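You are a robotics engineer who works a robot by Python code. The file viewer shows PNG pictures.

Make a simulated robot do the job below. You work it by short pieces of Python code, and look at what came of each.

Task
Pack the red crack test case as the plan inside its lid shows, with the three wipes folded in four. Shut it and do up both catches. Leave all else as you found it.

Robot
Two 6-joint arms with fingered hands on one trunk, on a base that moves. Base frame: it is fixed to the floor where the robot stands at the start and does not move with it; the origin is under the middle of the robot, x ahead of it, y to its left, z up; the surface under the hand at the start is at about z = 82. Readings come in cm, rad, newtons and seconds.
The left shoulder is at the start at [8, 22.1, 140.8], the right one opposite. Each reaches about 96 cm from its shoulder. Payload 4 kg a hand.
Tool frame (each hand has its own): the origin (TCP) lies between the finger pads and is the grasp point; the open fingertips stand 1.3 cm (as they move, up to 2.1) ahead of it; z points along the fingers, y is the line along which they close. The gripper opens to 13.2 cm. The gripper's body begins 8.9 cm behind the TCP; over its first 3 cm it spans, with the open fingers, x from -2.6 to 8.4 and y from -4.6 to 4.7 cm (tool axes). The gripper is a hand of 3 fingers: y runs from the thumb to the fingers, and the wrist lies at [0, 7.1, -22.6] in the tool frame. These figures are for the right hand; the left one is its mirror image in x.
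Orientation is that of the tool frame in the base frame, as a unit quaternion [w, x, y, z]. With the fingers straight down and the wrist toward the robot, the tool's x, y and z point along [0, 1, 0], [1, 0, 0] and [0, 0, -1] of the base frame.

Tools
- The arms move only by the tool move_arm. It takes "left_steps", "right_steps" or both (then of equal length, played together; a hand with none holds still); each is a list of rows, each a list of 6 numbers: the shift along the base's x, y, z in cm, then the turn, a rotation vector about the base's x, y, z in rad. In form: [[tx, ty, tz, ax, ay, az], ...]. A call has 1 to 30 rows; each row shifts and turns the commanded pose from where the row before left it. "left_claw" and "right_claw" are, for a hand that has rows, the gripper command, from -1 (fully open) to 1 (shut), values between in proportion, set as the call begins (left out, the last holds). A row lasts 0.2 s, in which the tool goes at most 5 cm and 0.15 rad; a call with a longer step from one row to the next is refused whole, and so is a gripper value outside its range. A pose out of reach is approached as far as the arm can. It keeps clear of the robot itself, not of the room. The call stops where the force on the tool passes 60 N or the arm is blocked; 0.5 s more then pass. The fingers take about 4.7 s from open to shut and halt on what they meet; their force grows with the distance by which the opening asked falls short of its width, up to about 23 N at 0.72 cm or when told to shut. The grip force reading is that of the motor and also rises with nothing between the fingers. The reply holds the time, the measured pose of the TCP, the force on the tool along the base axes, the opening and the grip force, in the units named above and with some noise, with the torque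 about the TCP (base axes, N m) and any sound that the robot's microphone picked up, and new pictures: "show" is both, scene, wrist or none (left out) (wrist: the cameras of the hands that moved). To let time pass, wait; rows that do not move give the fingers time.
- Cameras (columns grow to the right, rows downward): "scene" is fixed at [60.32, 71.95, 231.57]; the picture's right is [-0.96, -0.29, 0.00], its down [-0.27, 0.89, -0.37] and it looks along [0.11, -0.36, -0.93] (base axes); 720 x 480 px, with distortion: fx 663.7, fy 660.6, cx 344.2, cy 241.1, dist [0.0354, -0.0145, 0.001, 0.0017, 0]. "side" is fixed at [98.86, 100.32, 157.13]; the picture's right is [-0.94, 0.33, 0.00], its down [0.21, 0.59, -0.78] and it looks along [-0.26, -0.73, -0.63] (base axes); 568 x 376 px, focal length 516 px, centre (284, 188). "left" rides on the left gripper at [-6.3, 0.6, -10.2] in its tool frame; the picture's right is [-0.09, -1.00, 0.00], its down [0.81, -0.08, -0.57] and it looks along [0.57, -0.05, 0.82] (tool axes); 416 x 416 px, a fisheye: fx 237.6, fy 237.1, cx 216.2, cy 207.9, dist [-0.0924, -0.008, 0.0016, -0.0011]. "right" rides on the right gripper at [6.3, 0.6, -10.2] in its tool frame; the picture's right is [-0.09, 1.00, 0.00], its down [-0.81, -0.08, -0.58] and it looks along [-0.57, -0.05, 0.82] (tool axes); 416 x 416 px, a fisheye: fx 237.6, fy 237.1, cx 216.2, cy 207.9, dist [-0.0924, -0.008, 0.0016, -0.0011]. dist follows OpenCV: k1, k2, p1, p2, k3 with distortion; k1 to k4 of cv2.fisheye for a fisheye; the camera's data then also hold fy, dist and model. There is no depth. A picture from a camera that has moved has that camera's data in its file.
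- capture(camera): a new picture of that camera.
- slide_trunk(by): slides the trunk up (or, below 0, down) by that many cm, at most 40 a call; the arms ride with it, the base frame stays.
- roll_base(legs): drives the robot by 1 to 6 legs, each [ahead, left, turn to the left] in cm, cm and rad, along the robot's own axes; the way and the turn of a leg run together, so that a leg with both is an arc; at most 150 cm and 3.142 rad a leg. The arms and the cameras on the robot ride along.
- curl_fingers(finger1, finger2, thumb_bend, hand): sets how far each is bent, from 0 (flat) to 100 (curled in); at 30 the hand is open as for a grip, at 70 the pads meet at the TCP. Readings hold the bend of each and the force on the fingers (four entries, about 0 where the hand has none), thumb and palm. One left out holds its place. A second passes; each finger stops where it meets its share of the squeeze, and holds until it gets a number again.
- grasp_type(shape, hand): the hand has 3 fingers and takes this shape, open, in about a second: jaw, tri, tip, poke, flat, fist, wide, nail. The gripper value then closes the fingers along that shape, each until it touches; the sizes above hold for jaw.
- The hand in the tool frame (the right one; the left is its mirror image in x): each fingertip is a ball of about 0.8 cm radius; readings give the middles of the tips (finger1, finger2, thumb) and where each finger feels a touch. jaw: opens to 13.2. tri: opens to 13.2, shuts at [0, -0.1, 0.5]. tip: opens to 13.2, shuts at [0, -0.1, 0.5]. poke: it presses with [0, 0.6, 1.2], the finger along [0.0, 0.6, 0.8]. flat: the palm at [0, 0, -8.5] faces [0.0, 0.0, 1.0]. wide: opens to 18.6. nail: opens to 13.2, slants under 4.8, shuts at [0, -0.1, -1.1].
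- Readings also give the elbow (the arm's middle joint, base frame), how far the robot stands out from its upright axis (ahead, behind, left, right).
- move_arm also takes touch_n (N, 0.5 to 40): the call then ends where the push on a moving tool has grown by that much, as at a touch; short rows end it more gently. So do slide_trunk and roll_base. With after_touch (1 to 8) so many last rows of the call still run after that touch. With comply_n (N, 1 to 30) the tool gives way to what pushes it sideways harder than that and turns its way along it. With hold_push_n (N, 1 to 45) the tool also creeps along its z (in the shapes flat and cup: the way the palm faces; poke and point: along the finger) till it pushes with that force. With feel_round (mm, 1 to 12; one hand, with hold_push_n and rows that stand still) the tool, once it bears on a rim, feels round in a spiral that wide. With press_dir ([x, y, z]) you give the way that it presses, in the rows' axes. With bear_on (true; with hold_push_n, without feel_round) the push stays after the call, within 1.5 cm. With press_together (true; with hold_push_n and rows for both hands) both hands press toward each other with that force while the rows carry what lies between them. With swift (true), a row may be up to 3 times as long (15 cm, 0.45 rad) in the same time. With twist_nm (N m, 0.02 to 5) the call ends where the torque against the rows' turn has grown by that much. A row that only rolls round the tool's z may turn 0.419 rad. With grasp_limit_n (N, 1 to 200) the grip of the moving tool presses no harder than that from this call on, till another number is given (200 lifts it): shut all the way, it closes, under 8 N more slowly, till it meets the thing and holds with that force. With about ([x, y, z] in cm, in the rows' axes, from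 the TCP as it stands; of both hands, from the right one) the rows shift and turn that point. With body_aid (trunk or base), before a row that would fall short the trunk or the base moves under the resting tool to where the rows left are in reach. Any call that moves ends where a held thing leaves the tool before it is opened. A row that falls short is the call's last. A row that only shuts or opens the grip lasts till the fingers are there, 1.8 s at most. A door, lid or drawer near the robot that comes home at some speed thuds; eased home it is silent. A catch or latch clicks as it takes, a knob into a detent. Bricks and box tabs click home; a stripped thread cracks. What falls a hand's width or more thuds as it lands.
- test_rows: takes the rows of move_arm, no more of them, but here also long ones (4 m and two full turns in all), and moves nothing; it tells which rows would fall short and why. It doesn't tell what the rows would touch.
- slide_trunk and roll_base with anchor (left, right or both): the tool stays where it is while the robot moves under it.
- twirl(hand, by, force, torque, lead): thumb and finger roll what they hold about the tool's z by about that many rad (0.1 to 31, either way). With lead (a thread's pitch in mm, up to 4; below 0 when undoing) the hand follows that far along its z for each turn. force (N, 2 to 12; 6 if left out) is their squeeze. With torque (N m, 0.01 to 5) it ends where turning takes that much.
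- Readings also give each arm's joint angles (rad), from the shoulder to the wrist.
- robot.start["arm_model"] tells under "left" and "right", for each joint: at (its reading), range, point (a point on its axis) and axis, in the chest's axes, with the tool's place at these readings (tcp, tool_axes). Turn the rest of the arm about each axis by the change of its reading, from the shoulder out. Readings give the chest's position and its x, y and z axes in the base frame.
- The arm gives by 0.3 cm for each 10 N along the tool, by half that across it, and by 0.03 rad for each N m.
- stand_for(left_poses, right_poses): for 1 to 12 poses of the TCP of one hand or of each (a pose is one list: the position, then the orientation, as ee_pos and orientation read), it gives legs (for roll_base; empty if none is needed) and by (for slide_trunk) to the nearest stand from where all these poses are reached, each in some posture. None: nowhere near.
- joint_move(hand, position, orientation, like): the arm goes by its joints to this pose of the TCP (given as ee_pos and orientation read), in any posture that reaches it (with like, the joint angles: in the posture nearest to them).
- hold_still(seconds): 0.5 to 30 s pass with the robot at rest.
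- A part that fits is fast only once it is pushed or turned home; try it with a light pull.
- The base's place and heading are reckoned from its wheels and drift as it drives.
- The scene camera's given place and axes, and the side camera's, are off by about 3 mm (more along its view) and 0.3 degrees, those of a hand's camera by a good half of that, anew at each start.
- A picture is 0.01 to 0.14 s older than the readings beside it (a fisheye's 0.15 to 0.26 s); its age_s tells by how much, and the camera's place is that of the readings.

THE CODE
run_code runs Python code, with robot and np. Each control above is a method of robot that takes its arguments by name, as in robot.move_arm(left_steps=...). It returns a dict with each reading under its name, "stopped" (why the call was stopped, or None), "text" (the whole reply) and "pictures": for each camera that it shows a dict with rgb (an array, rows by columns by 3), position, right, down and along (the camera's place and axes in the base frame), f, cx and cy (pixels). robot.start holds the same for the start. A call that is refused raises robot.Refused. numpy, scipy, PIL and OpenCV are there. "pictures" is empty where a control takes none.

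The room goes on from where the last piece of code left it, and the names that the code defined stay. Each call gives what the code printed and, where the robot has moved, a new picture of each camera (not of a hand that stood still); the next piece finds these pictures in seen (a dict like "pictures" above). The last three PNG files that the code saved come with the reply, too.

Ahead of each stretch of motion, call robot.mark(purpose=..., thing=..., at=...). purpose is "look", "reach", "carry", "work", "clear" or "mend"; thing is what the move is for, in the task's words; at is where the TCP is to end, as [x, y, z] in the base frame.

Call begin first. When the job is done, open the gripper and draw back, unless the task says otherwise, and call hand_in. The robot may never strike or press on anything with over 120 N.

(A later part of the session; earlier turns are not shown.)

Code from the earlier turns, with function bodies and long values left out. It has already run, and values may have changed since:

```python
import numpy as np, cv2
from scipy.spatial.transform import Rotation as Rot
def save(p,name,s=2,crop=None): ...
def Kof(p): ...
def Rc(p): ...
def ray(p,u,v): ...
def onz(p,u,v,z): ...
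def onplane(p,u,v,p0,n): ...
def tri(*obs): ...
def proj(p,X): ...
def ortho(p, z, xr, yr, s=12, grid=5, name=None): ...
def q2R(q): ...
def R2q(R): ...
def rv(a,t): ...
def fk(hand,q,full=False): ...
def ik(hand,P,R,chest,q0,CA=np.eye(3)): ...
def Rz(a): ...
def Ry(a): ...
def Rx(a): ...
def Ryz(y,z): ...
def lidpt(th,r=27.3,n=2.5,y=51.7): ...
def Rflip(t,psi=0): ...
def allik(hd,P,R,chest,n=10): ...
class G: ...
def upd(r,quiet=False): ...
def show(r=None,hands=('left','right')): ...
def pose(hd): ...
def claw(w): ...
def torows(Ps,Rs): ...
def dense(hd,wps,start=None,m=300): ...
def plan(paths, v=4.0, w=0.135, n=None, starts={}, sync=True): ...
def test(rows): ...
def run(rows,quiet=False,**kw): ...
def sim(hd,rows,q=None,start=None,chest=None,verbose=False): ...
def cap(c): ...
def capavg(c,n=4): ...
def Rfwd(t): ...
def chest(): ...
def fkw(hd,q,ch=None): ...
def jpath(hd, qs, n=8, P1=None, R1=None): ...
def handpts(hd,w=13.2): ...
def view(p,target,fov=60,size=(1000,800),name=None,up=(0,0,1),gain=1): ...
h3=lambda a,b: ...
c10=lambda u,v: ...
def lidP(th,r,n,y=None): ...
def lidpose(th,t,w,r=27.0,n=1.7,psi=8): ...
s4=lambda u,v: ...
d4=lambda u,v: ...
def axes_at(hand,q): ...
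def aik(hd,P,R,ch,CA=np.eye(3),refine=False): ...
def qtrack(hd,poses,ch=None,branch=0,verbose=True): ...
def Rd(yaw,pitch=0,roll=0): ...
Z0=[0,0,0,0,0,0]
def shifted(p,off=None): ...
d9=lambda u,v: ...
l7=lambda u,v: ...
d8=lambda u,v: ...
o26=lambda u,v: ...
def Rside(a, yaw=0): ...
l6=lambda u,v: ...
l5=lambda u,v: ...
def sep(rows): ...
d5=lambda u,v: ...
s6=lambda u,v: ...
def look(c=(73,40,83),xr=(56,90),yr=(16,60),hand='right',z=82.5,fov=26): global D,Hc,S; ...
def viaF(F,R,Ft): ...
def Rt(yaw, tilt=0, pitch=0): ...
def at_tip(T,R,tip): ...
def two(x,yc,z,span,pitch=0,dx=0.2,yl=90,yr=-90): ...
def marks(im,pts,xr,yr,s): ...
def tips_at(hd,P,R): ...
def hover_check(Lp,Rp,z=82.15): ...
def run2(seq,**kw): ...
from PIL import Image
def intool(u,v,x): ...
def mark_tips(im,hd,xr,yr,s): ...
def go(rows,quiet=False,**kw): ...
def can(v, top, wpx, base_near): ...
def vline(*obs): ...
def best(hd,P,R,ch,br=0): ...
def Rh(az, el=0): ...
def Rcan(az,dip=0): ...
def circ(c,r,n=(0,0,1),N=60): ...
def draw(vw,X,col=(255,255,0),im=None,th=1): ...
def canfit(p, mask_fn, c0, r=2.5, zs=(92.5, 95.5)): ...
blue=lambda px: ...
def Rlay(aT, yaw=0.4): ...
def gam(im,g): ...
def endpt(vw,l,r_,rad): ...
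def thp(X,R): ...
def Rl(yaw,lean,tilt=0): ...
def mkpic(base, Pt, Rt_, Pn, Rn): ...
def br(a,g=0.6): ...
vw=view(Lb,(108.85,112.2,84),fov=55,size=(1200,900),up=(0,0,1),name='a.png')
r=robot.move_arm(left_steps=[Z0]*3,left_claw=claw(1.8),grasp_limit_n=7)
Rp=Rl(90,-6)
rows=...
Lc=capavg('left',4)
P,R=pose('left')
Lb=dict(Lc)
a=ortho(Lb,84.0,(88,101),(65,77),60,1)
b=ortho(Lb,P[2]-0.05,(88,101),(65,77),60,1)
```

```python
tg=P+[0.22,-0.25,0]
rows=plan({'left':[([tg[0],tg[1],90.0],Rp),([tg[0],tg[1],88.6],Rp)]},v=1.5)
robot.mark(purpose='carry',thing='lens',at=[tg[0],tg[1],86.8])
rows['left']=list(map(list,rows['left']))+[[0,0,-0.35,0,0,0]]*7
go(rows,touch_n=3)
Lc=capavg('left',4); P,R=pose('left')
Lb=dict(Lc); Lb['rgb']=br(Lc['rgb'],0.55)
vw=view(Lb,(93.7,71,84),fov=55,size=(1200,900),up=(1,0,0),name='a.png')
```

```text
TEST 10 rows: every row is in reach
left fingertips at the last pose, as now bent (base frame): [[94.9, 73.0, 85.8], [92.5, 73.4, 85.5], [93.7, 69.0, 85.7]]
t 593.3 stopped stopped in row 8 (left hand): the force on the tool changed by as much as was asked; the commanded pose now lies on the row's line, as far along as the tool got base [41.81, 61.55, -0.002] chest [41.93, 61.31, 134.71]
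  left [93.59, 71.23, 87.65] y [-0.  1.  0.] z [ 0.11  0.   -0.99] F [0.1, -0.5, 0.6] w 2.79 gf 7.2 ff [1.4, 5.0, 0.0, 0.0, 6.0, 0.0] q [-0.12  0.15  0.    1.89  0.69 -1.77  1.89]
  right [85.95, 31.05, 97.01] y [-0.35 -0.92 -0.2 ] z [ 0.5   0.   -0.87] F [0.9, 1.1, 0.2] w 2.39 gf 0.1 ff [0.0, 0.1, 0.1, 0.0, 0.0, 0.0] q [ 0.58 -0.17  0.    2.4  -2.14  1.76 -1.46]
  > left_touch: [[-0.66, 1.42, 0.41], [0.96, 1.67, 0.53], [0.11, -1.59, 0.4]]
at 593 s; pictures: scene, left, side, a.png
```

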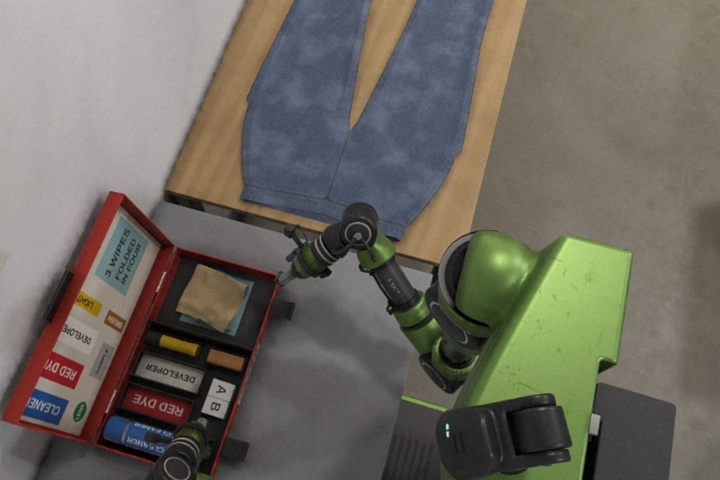

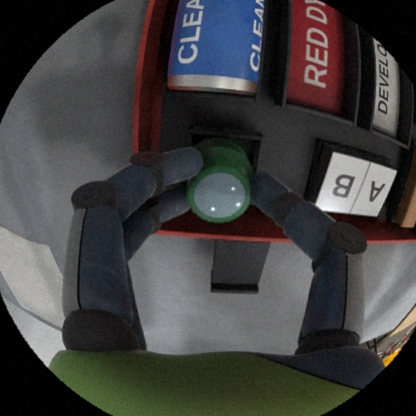

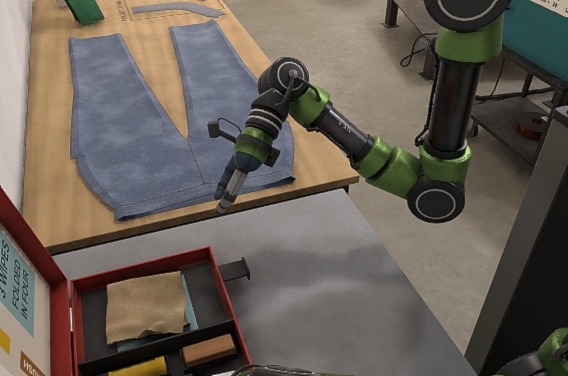

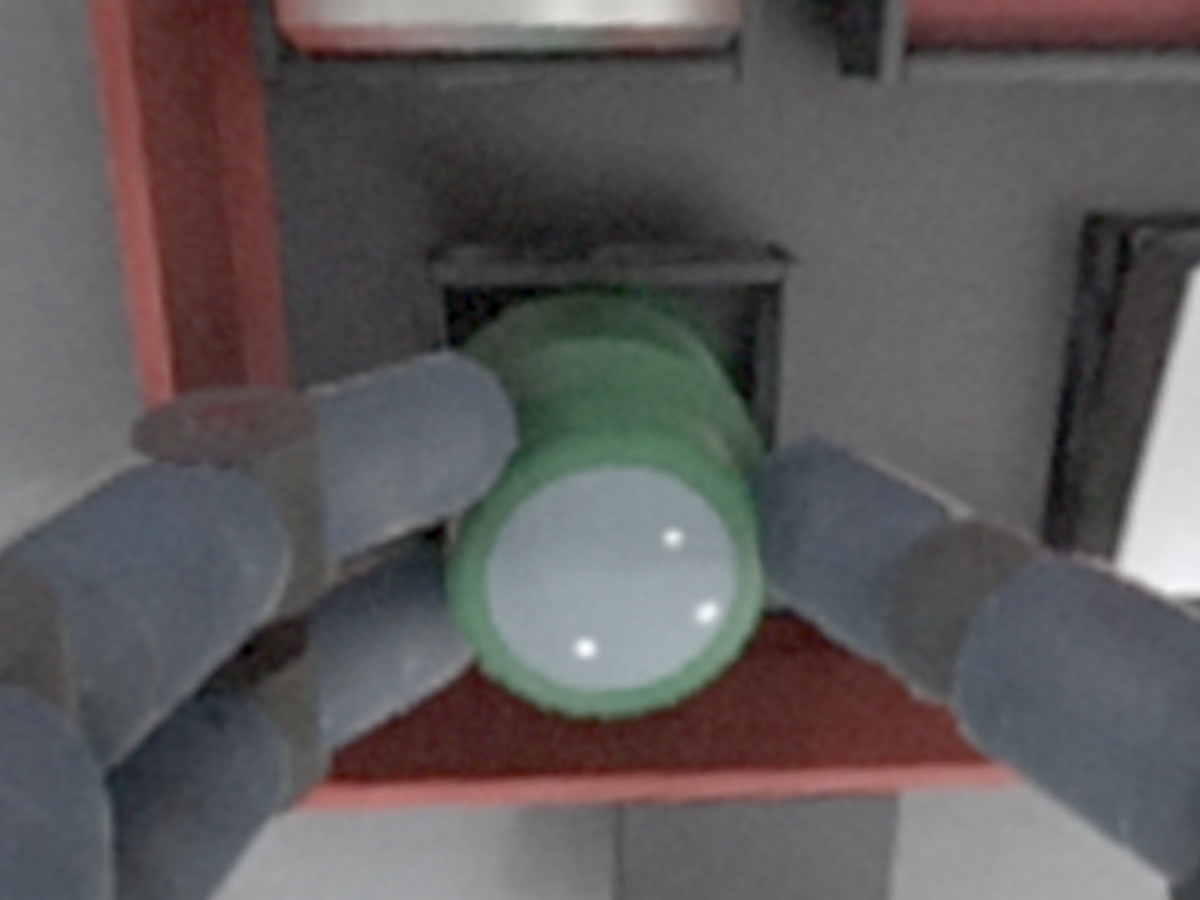

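```python
r=robot.move_arm(left_steps=[[-0.1,-0.2,0.05,0,0,0]]+[[0,0,-0.2,0,0,0]]*6,touch_n=4); upd(r)
Lc=capavg('left',4); P,R=pose('left')
Lb=dict(Lc); Lb['rgb']=br(Lc['rgb'],0.55)
vw=view(Lb,(93.7,71,84),fov=55,size=(1200,900),up=(1,0,0),name='a.png')
```

```text
t 595.2 stopped None base [41.81, 61.55, -0.002] chest [41.91, 61.3, 134.72]
  left [93.54, 70.96, 86.51] y [-0.  1.  0.] z [ 0.11  0.   -0.99] F [-0.2, 0.1, -0.7] w 2.76 gf 6.9 ff [1.1, 4.8, 0.0, 0.0, 5.5, 0.0] q [-0.13  0.14  0.    1.87  0.69 -1.74  1.88]
  right [85.92, 31.04, 97.03] y [-0.35 -0.92 -0.2 ] z [ 0.5   0.   -0.87] F [0.9, 1.0, 0.2] w 2.39 gf 0.0 ff [0.0, 0.0, 0.0, 0.0, 0.0, 0.0] q [ 0.58 -0.17  0.    2.4  -2.14  1.76 -1.46]
  > left_touch: [[-0.67, 1.37, 0.41], [0.89, 1.69, 0.57], [0.06, -1.51, 0.37]]
at 595 s; pictures: scene, left, side, a.png
```

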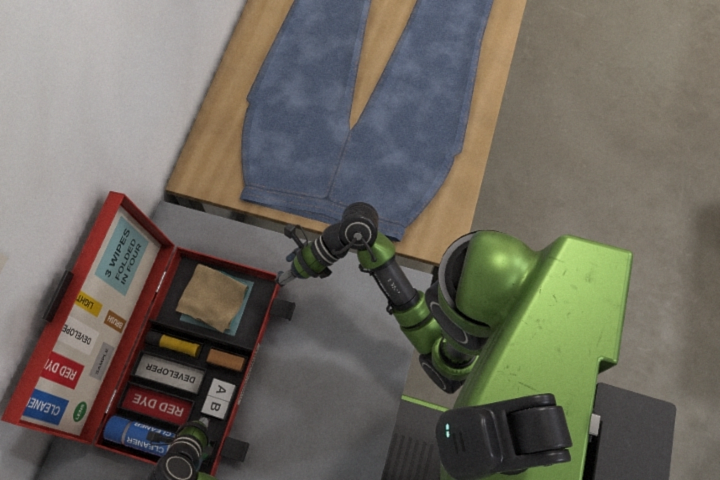

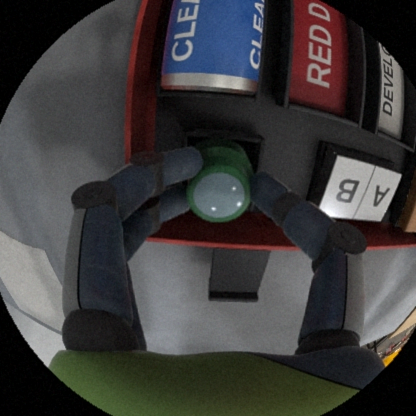

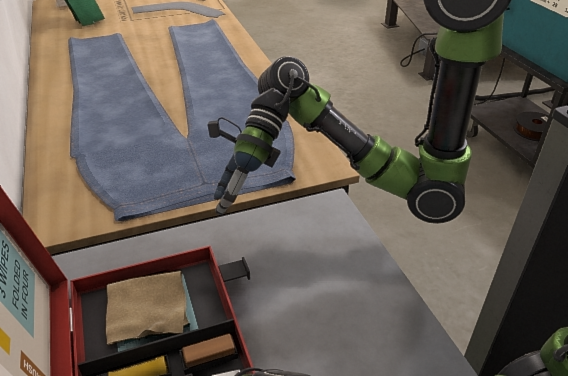

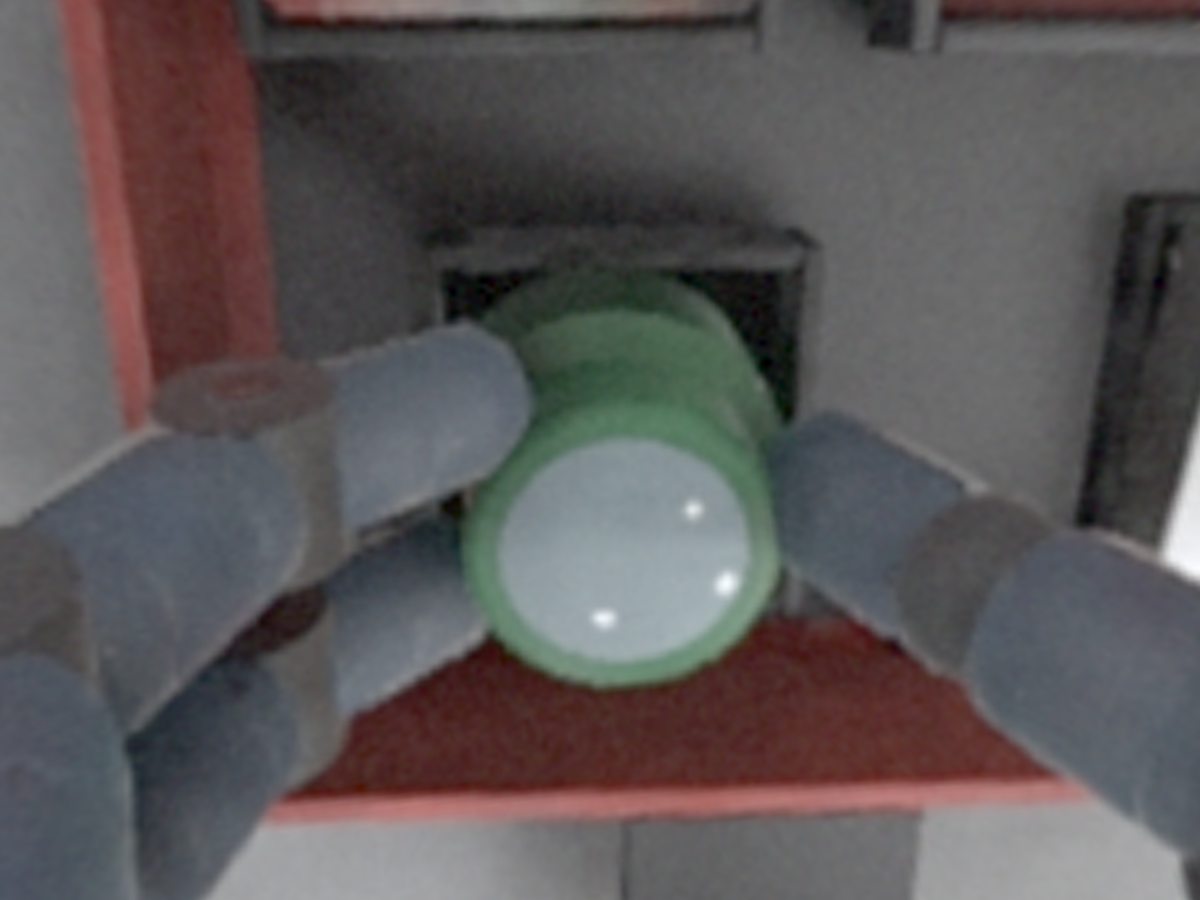

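```python
r=robot.move_arm(left_steps=[[0,0,-0.15,0,0,0]]*4,touch_n=3); upd(r)
Lc=capavg('left',6); P,R=pose('left')
Lb=dict(Lc); Lb['rgb']=br(Lc['rgb'],0.5)
vw=view(Lb,(93.7,60.5,83.3),fov=35,size=(1200,1000),up=(0,0,1),name='a.png'); print(Lc['position'])
sd=capavg('side',6); sdb=dict(shifted(sd)); sdb['rgb']=br(sd['rgb'],0.6)
Rr=capavg('right',6); Rb=dict(Rr); Rb['rgb']=br(Rr['rgb'],0.5); view(Rb,(93.7,60.5,83.3),fov=25,size=(800,700),name='b.png');
```

```text
t 596.6 stopped stopped in row 4 (left hand): the force on the tool changed by as much as was asked; the commanded pose now lies on the row's line, as far along as the tool got base [41.81, 61.56, -0.002] chest [41.92, 61.32, 134.71]
  left [93.53, 70.96, 86.28] y [-0.  1.  0.] z [ 0.11  0.   -0.99] F [0.3, 0.3, 1.2] w 2.76 gf 7.4 ff [1.3, 5.5, 0.0, 0.0, 6.0, 0.0] q [-0.13  0.14  0.    1.86  0.69 -1.74  1.87]
  right [85.94, 31.06, 97.01] y [-0.35 -0.92 -0.2 ] z [ 0.5   0.   -0.87] F [0.8, 1.2, 0.1] w 2.39 gf 0.1 ff [0.1, 0.0, 0.0, 0.1, 0.1, 0.1] q [ 0.58 -0.17  0.    2.4  -2.14  1.76 -1.46]
  > left_touch: [[-0.72, 1.38, 0.43], [0.94, 1.72, 0.6], [0.13, -1.51, 0.37]]
[98.74 71.56 97.12]
at 597 s; pictures: scene, side, a.png, b.png
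```

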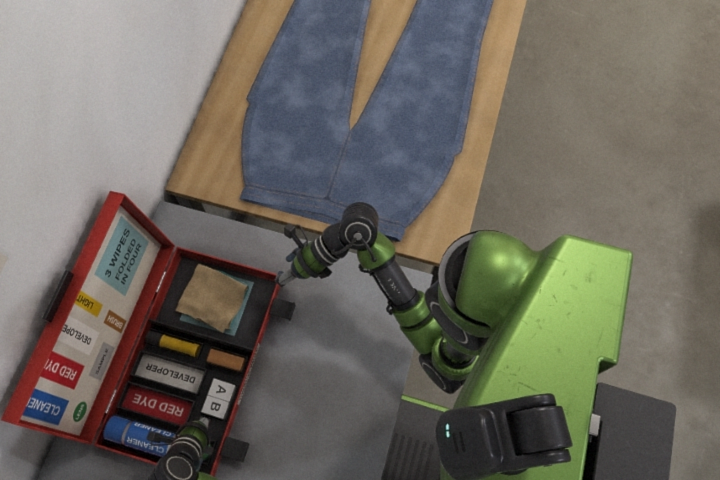

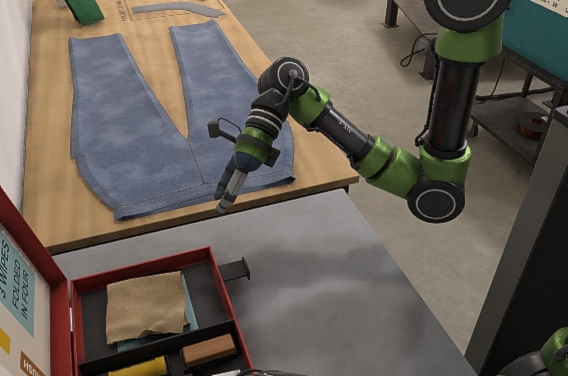

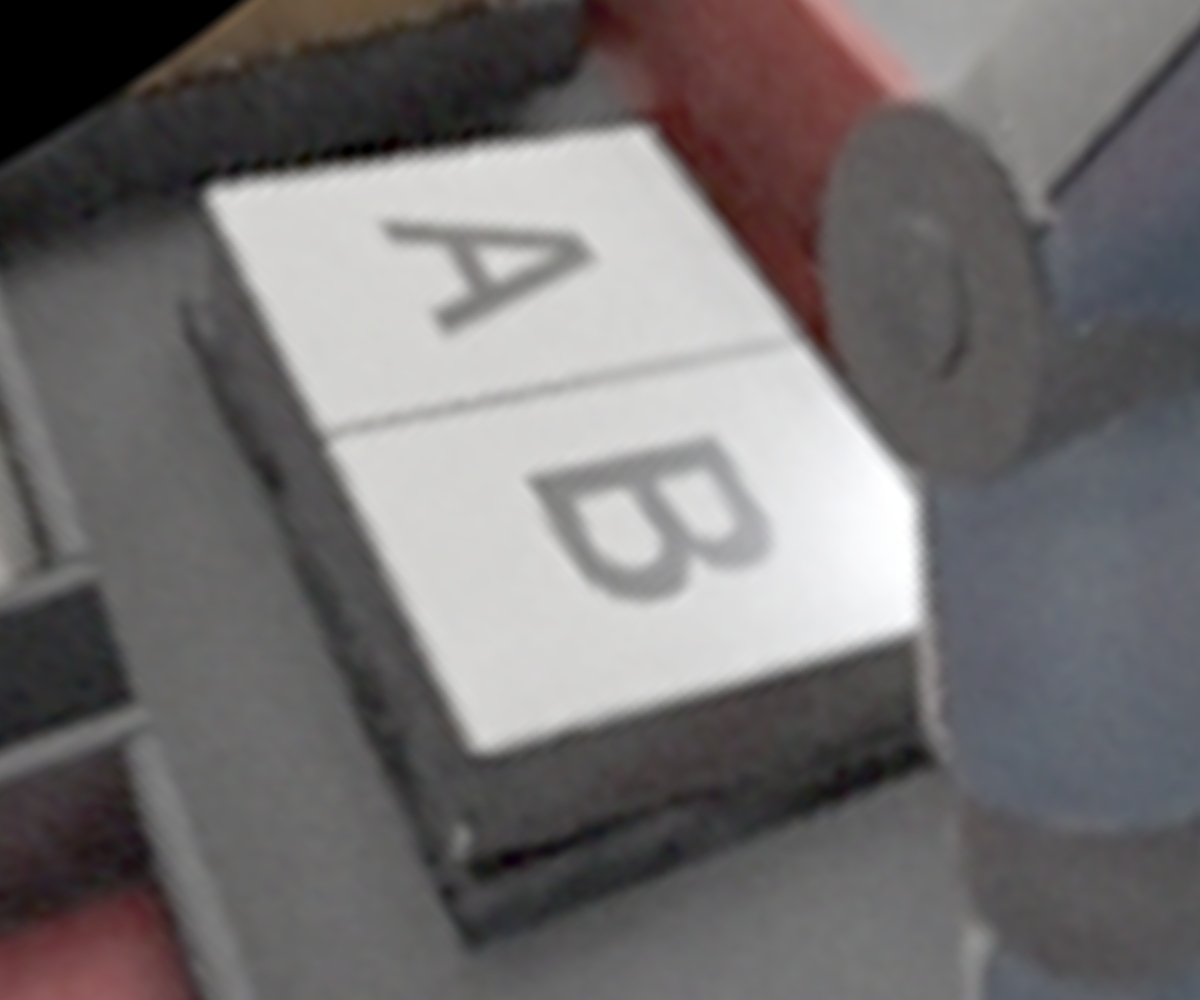

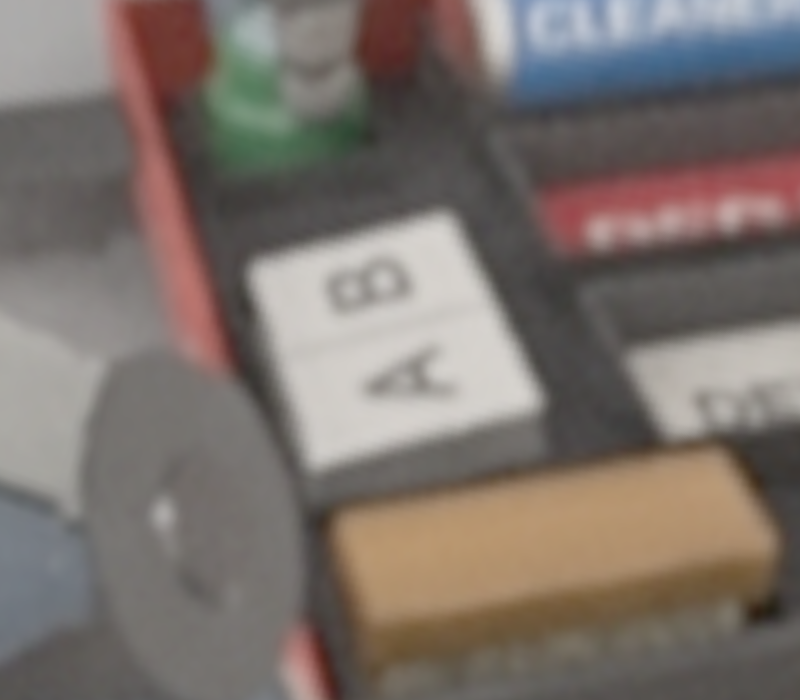

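```python
from scipy.optimize import least_squares
obs=[((2.52,-3.78),(204,188)),((-2.52,-3.78),(652,125)),((2.52,3.78),(477,758)),((2.52,0),(328,441)),((-2.52,0),(795,346))]
def res(x):
    Rm=Rot.from_rotvec(x[3:6]).as_matrix(); X=np.array([x[:3]+Rm@[a,b,0] for (a,b),_ in obs])
    r_=(proj(vw,X)-np.array([u for _,u in obs])).ravel()
    e=proj(vw,np.array([x[:3]+Rm@[2.52,3.78,0],x[:3]+Rm@[-2.52,3.78,0]])); d_=(e[1]-e[0])/np.linalg.norm(e[1]-e[0]); 
    return np.r_[r_,np.cross(d_,np.array([915,636])-e[0])]
s=least_squares(res,[93.6,60,83.8,0,0,0]); print(s.x[:3].round(2),np.degrees(s.x[3:]).round(1),np.abs(s.fun).max().round(1))
Rm=Rot.from_rotvec(s.x[3:]).as_matrix(); im=vw['rgb'].copy()
for hh,col in ((0,(255,255,0)),(-1.05,(0,255,255)),(-1.6,(255,0,0))):
    draw(vw,[s.x[:3]+Rm@[a,b,hh] for a,b in ((2.52,-3.78),(2.52,3.78),(-2.52,3.78))],col,im)
Image.fromarray(br(im,0.9)).save('a.png')
```

```text
[93.57 59.61 83.96] [-1.4 -8.5 -0.6] 7.6
at 597 s; pictures: a.png
```

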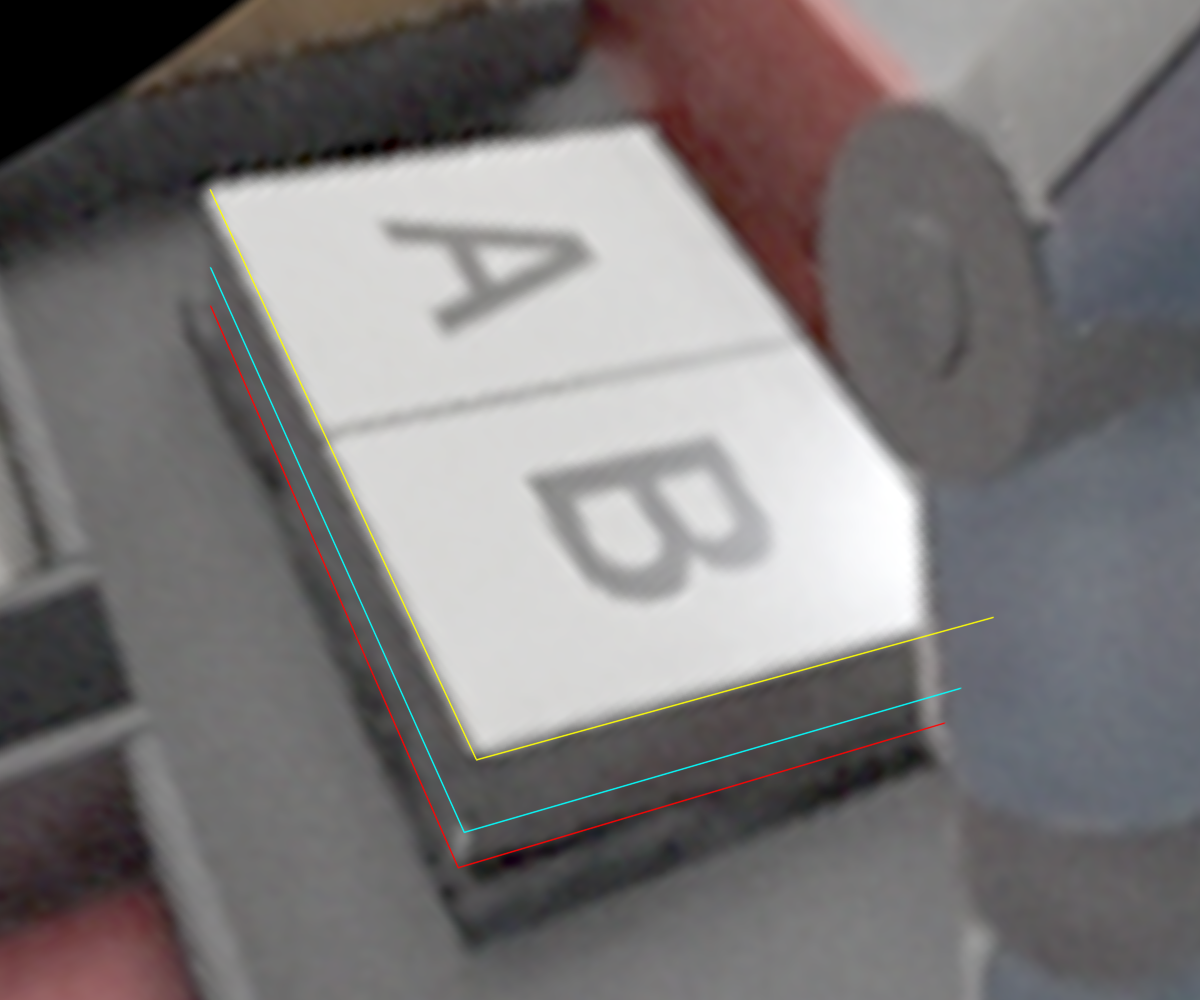

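```python
robot.mark(purpose='clear',thing='lens',at=[93.5,70.5,90])
r=robot.move_arm(left_steps=[Z0]*2,left_claw=claw(4.3)); upd(r,True)
rows=plan({'left':[((93.5,70.9,89.6),Rl(90,-6))]},v=2.0); go(rows,True)
robot.mark(purpose='mend',thing='sample',at=[93.5,60.0,84.7])
rows=plan({'left':[((93.4,66,90.8),Rl(90,-7)),((93.4,60.0,88.6),Rl(90,-8))]},v=1.6); go(rows,left_claw=claw(8.8))
Lc=capavg('left',5); P,R=pose('left')
Lb=dict(Lc); Lb['rgb']=br(Lc['rgb'],0.5)
a=ortho(Lb,83.95,(88,100),(53,76),60,1,'a.png'); print(Lc['position'])
```

```text
TEST 2 rows: every row is in reach
left fingertips at the last pose, as now bent (base frame): [[94.8, 73.8, 89.2], [92.4, 73.8, 89.0], [93.5, 67.9, 89.2]]
TEST 9 rows: every row is in reach
left fingertips at the last pose, as now bent (base frame): [[94.7, 62.9, 88.3], [92.3, 62.9, 88.0], [93.5, 57.0, 88.3]]
t 601.3 stopped None base [41.81, 61.56, -0.002] chest [41.92, 61.27, 134.72]
  left [93.46, 59.98, 88.66] y [ 0.    1.   -0.01] z [ 0.14 -0.01 -0.99] F [0.3, 0.2, 0.9] w 8.89 gf 0.2 ff [0.1, 0.0, 0.1, 0.1, 0.1, 0.0] q [-0.38  0.21  0.    1.84  0.6  -1.61  2.06]
  right [85.92, 31.02, 97.02] y [-0.35 -0.92 -0.2 ] z [ 0.5   0.   -0.87] F [1.3, 1.3, -0.2] w 2.39 gf 0.1 ff [0.1, 0.0, 0.0, 0.0, 0.1, 0.0] q [ 0.58 -0.17  0.    2.4  -2.14  1.76 -1.46]
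[98.34 60.65 99.67]
at 601 s; pictures: scene, left, side, a.png
```

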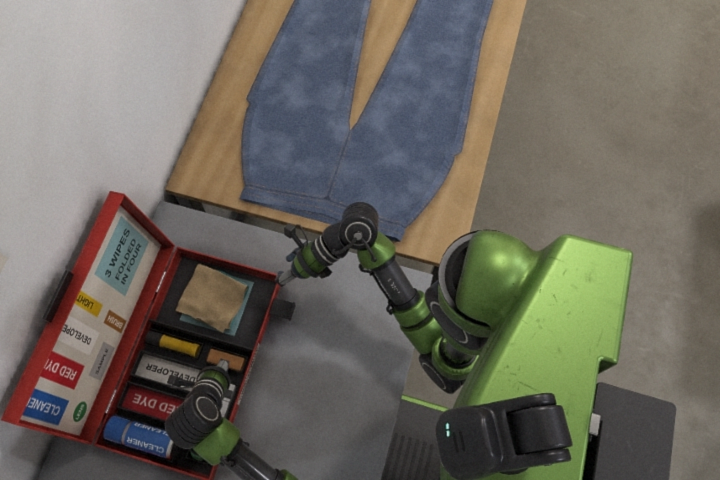

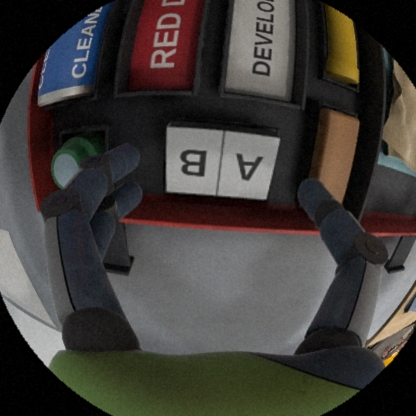

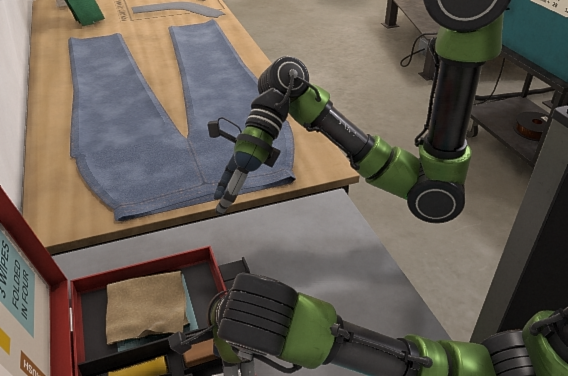

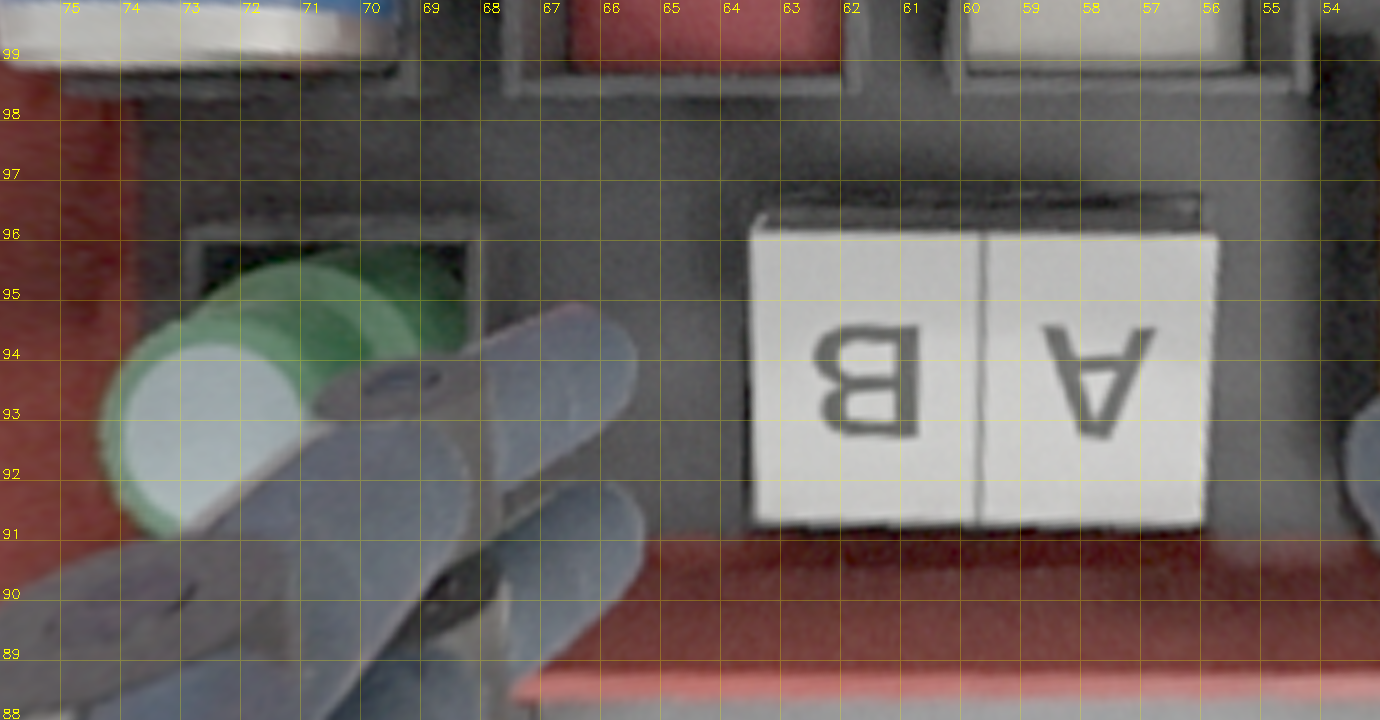

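```python
Rg=Rl(90,-8)
rows=plan({'left':[((93.5,59.87,86.6),Rg),((93.5,59.87,84.65),Rg)]},v=1.2); go(rows,left_claw=claw(8.2),touch_n=4)
r=robot.move_arm(left_steps=[Z0]*2,left_claw=claw(6.0),grasp_limit_n=7); upd(r)
print(G.last['left_fingertips'])
```

```text
TEST 5 rows: every row is in reach
left fingertips at the last pose, as now bent (base frame): [[94.8, 65.1, 84.2], [92.4, 65.1, 83.9], [93.5, 54.6, 84.2]]
t 603.5 stopped None base [41.81, 61.55, -0.002] chest [41.91, 61.27, 134.72]
  left [93.52, 59.91, 84.63] y [0.   1.   0.01] z [ 0.14  0.01 -0.99] F [0.1, -0.3, -0.6] w 8.3 gf 0.0 ff [0.0, 0.0, 0.0, 0.1, 0.1, 0.0] q [-0.39  0.18  0.    1.76  0.58 -1.52  2.  ]
  right [85.92, 31.02, 97.02] y [-0.35 -0.92 -0.2 ] z [ 0.5   0.   -0.87] F [1.2, 1.2, -0.6] w 2.39 gf 0.1 ff [0.0, 0.0, 0.0, 0.0, 0.0, 0.0] q [ 0.58 -0.17  0.    2.4  -2.14  1.76 -1.46]
t 604.7 stopped None base [41.81, 61.55, -0.002] chest [41.92, 61.26, 134.72]
  left [93.49, 59.86, 84.6] y [0.   1.   0.01] z [ 0.14  0.01 -0.99] F [-0.1, -0.4, -0.8] w 7.08 gf 7.5 ff [3.1, 3.2, 0.1, 0.0, 6.6, 0.1] q [-0.39  0.18  0.    1.76  0.58 -1.52  2.  ]
  right [85.92, 31.01, 97.02] y [-0.35 -0.92 -0.2 ] z [ 0.5   0.   -0.87] F [1.1, 1.4, -0.5] w 2.39 gf 0.1 ff [0.0, 0.0, 0.1, 0.0, 0.1, 0.2] q [ 0.58 -0.17  0.    2.4  -2.14  1.76 -1.46]
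  > left_touch: [[-1.16, 3.89, 0.56], [1.15, 3.94, 0.49], [0.01, -3.66, 0.42]]
[[-1.22, 4.52, 0.52], [1.23, 4.52, 0.53], [-0.1, -4.25, 0.42]]
at 605 s; pictures: scene, left, side
```

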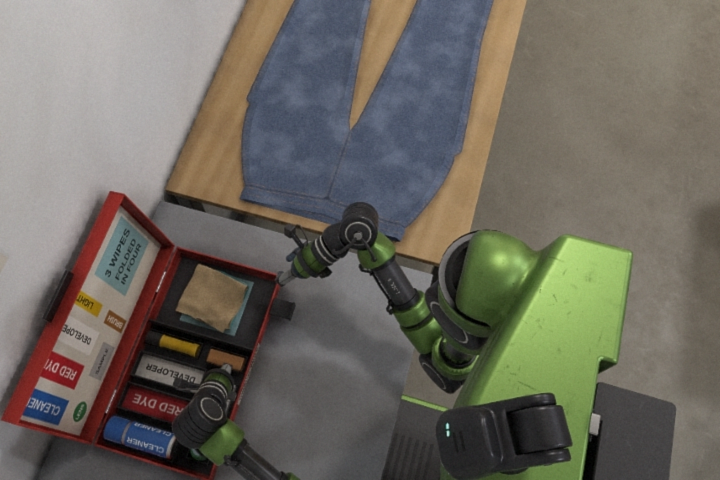

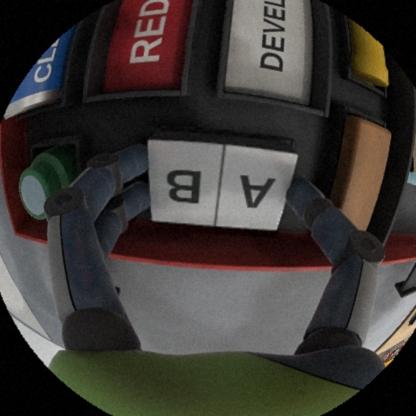

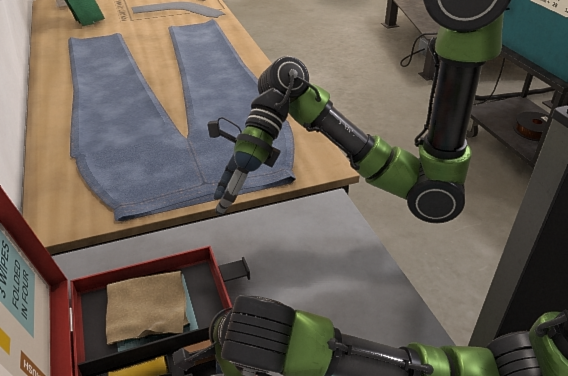

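```python
r=robot.move_arm(left_steps=[[-0.15,0,0.04,0,0,0],[-0.15,0,0.02,0,0,0],[-0.12,0,0,0,0,0]],touch_n=5); upd(r)
P,R=pose('left')
ab=np.array([P[0]-2.3,P[1],82.4])-P
r=robot.move_arm(left_steps=[[0,0,-0.015,0,np.radians(2),0]]*4,about=list(ab),touch_n=4); upd(r)
Lc=capavg('left',5); P,R=pose('left')
Lb=dict(Lc); Lb['rgb']=br(Lc['rgb'],0.5)
a=ortho(Lb,83.55,(88,100),(53,67),70,1,'a.png'); print(Lc['position'])
```

```text
t 605.9 stopped None base [41.81, 61.56, -0.002] chest [41.95, 61.28, 134.72]
  left [93.14, 59.92, 84.64] y [-0.    1.    0.01] z [ 0.14  0.01 -0.99] F [1.6, 0.5, -0.9] w 7.06 gf 6.1 ff [3.5, 3.5, 0.1, 0.0, 6.6, 0.1] q [-0.39  0.17  0.    1.77  0.58 -1.52  2.  ]
  right [85.94, 31.03, 97.01] y [-0.35 -0.92 -0.2 ] z [ 0.5   0.   -0.87] F [1.1, 0.8, -0.3] w 2.39 gf 0.1 ff [0.1, 0.0, 0.0, 0.0, 0.1, 0.1] q [ 0.58 -0.17  0.    2.4  -2.14  1.76 -1.46]
  > left_touch: [[-1.19, 3.93, 0.54], [1.13, 3.89, 0.43], [0.03, -3.71, 0.4]]
t 607.2 stopped None base [41.81, 61.55, -0.002] chest [41.94, 61.26, 134.72]
  left [93.34, 59.91, 84.33] y [-0.  1.  0.] z [ 0.  0. -1.] F [-0.3, -0.7, 0.8] w 7.06 gf 6.4 ff [3.8, 4.0, 0.1, 0.0, 7.0, 0.1] q [-0.36  0.25  0.    1.66  0.64 -1.61  2.06]
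  right [85.92, 31.02, 97.01] y [-0.35 -0.92 -0.2 ] z [ 0.5   0.   -0.87] F [1.2, 1.5, 0.1] w 2.39 gf 0.1 ff [0.0, 0.0, 0.1, 0.1, 0.1, 0.0] q [ 0.58 -0.17  0.    2.4  -2.14  1.76 -1.46]
  > left_touch: [[-1.09, 3.9, 0.63], [1.18, 3.86, 0.57], [-0.06, -3.56, 0.38]]
[99.66 60.51 94.57]
at 607 s; pictures: scene, left, side, a.png
```

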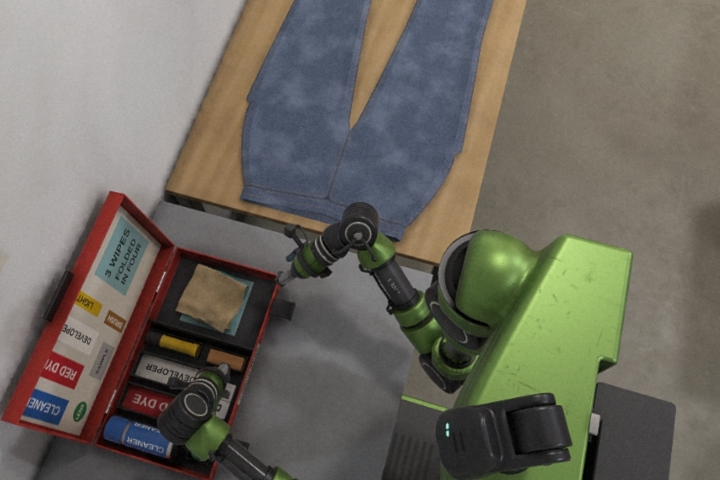

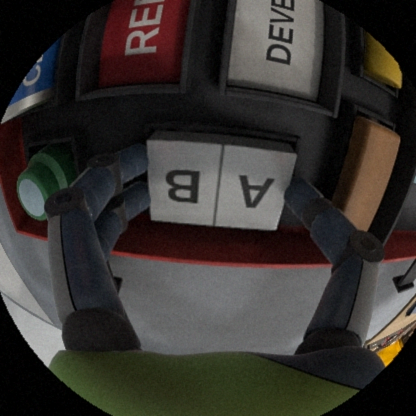

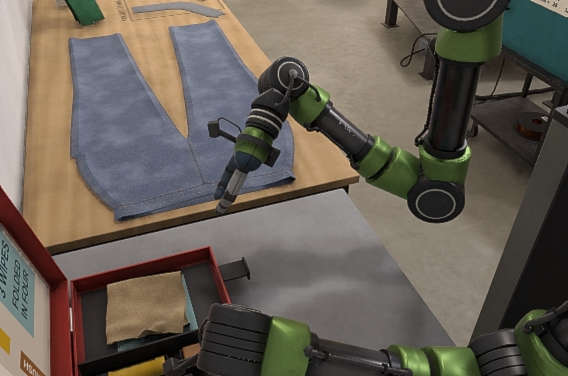

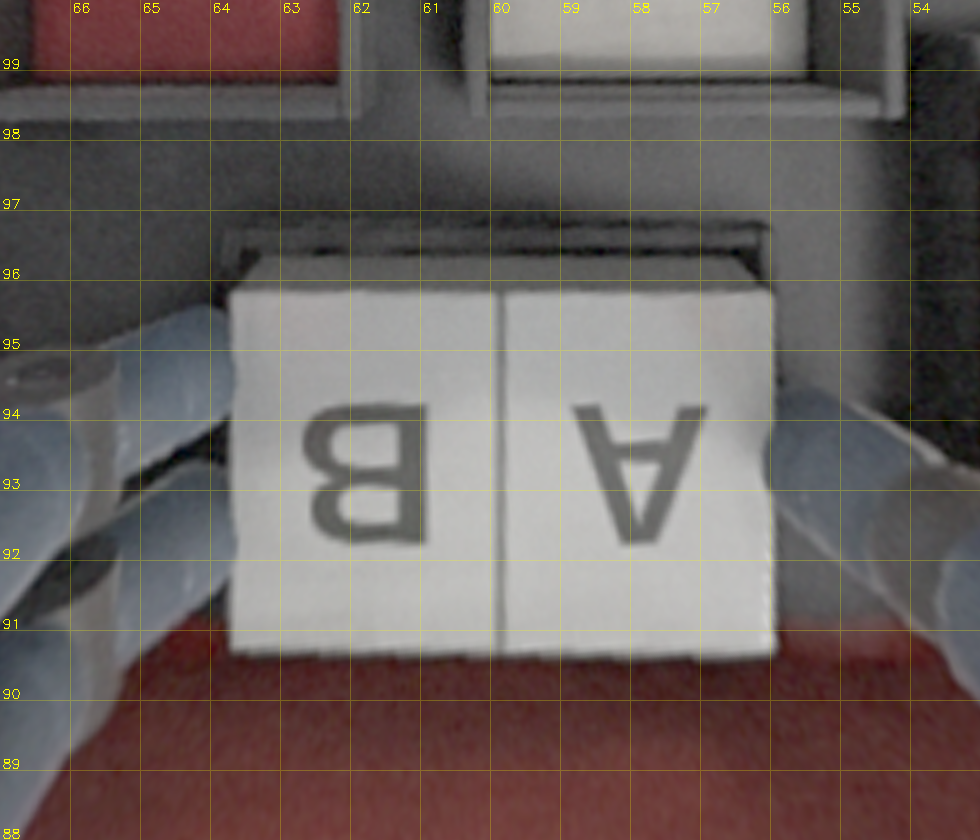

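```python
robot.mark(purpose='clear',thing='sample',at=[94,64.5,94])
r=robot.move_arm(left_steps=[Z0]*2,left_claw=claw(8.2)); upd(r,True)
rows=plan({'left':[((93.4,59.95,88.5),Rl(90,-1)),((94.3,64.5,94),Rt(90,0,-6))]},v=3.0)
go(rows)
Lc=capavg('left',5); P,R=pose('left')
Lb=dict(Lc); Lb['rgb']=br(Lc['rgb'],0.55)
a=ortho(Lb,83.6,(88,102),(47,76),50,1,'a.png'); print(Lc['position'])
ch=chest()[0]
for az in (25,33,42,50):
    print(az,[best('left',np.array(p,float),Rcan(az,d),ch) for p,d in (((109.4,121.6,89.25),2.5),((108.5,121,101),10))])
```

```text
TEST 6 rows: every row is in reach
left fingertips at the last pose, as now bent (base frame): [[95.6, 69.4, 93.6], [93.2, 69.4, 93.3], [94.4, 59.5, 93.6]]
t 610.0 stopped None base [41.81, 61.56, -0.002] chest [41.93, 61.29, 134.72]
  left [94.34, 64.5, 94.0] y [ 0.  1. -0.] z [ 0.1  -0.   -0.99] F [0.3, -0.6, -0.1] w 8.22 gf 0.0 ff [0.1, 0.0, 0.0, 0.0, 0.1, 0.0] q [-0.27  0.27  0.    1.92  0.67 -1.82  2.1 ]
  right [85.92, 31.04, 97.02] y [-0.35 -0.92 -0.2 ] z [ 0.5   0.   -0.87] F [0.8, 1.3, 0.1] w 2.39 gf 0.1 ff [0.1, 0.0, 0.1, 0.0, 0.1, 0.0] q [ 0.58 -0.17  0.    2.4  -2.14  1.76 -1.46]
[ 99.63  65.13 104.81]
25 [' 0.68(j3) j0 0.77 j1 0.41 j3 0.93 j5 -1.04', ' 0.91(j5) j0 0.77 j1 0.33 j3 1.47 j5 -1.09']
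33 [' 0.77(j3) j0 0.71 j1 0.34 j3 1.02 j5 -0.84', ' 1.03(j3) j0 0.71 j1 0.28 j3 1.54 j5 -0.92']
42 [' 0.83(j3) j0 0.64 j1 0.30 j3 1.08 j5 -0.62', ' 0.98(j3) j0 0.64 j1 0.25 j3 1.58 j5 -0.73']
50 [' 0.85(j3) j0 0.57 j1 0.29 j3 1.10 j5 -0.42', ' 0.97(j3) j0 0.57 j1 0.24 j3 1.60 j5 -0.57']
at 610 s; pictures: scene, left, side, a.png
```

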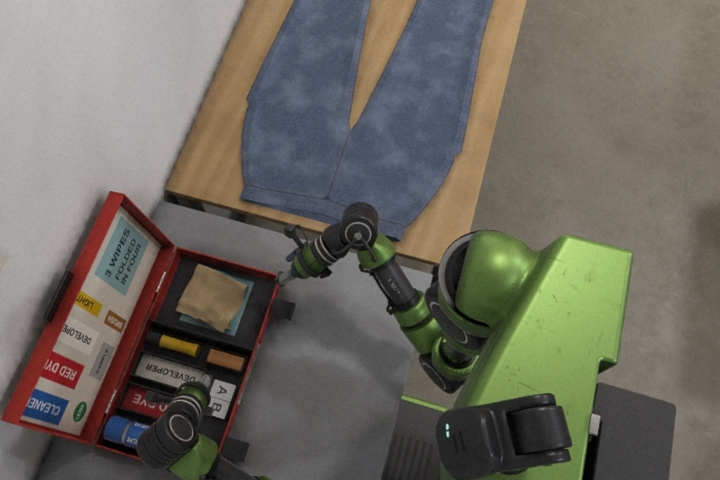

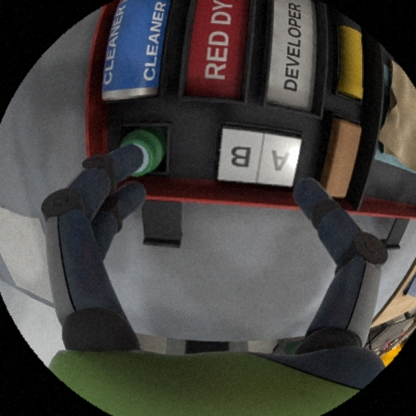

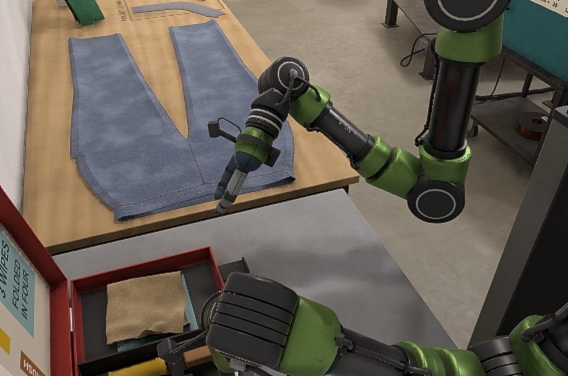

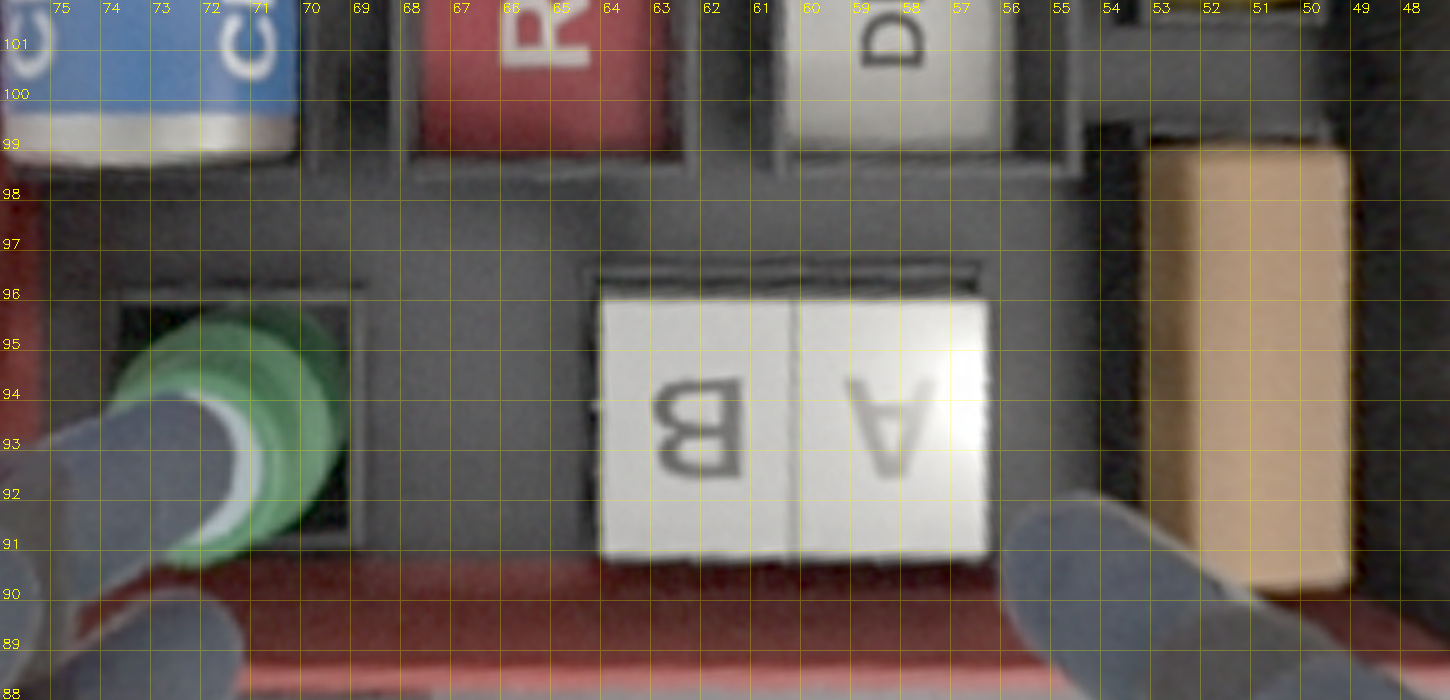

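```python
Rr2=capavg('right',8)
def vb(p,g,*a,**k):
    q=dict(p); q['rgb']=br(p['rgb'],g); return view(q,*a,**k)
va=vb(Rr,0.5,(93.7,59,83.3),fov=18,size=(750,700)); vc=vb(Rr2,0.5,(93.7,59,83.3),fov=18,size=(750,700))
Image.fromarray(np.hstack([va['rgb'],vc['rgb']])).save('a.png'); print(Rr['position'],Rr2['position'])
print(proj(vc,np.array([[96,56.2,84],[96,56.2,84.5],[95.6,56.2,84],[91,56.2,84]])).round())
```

```text
[ 85.68  28.01 108.72] [ 85.66  27.98 108.73]
[[554. 397.]
 [555. 374.]
 [530. 401.]
 [255. 448.]]
at 610 s; pictures: a.png
```

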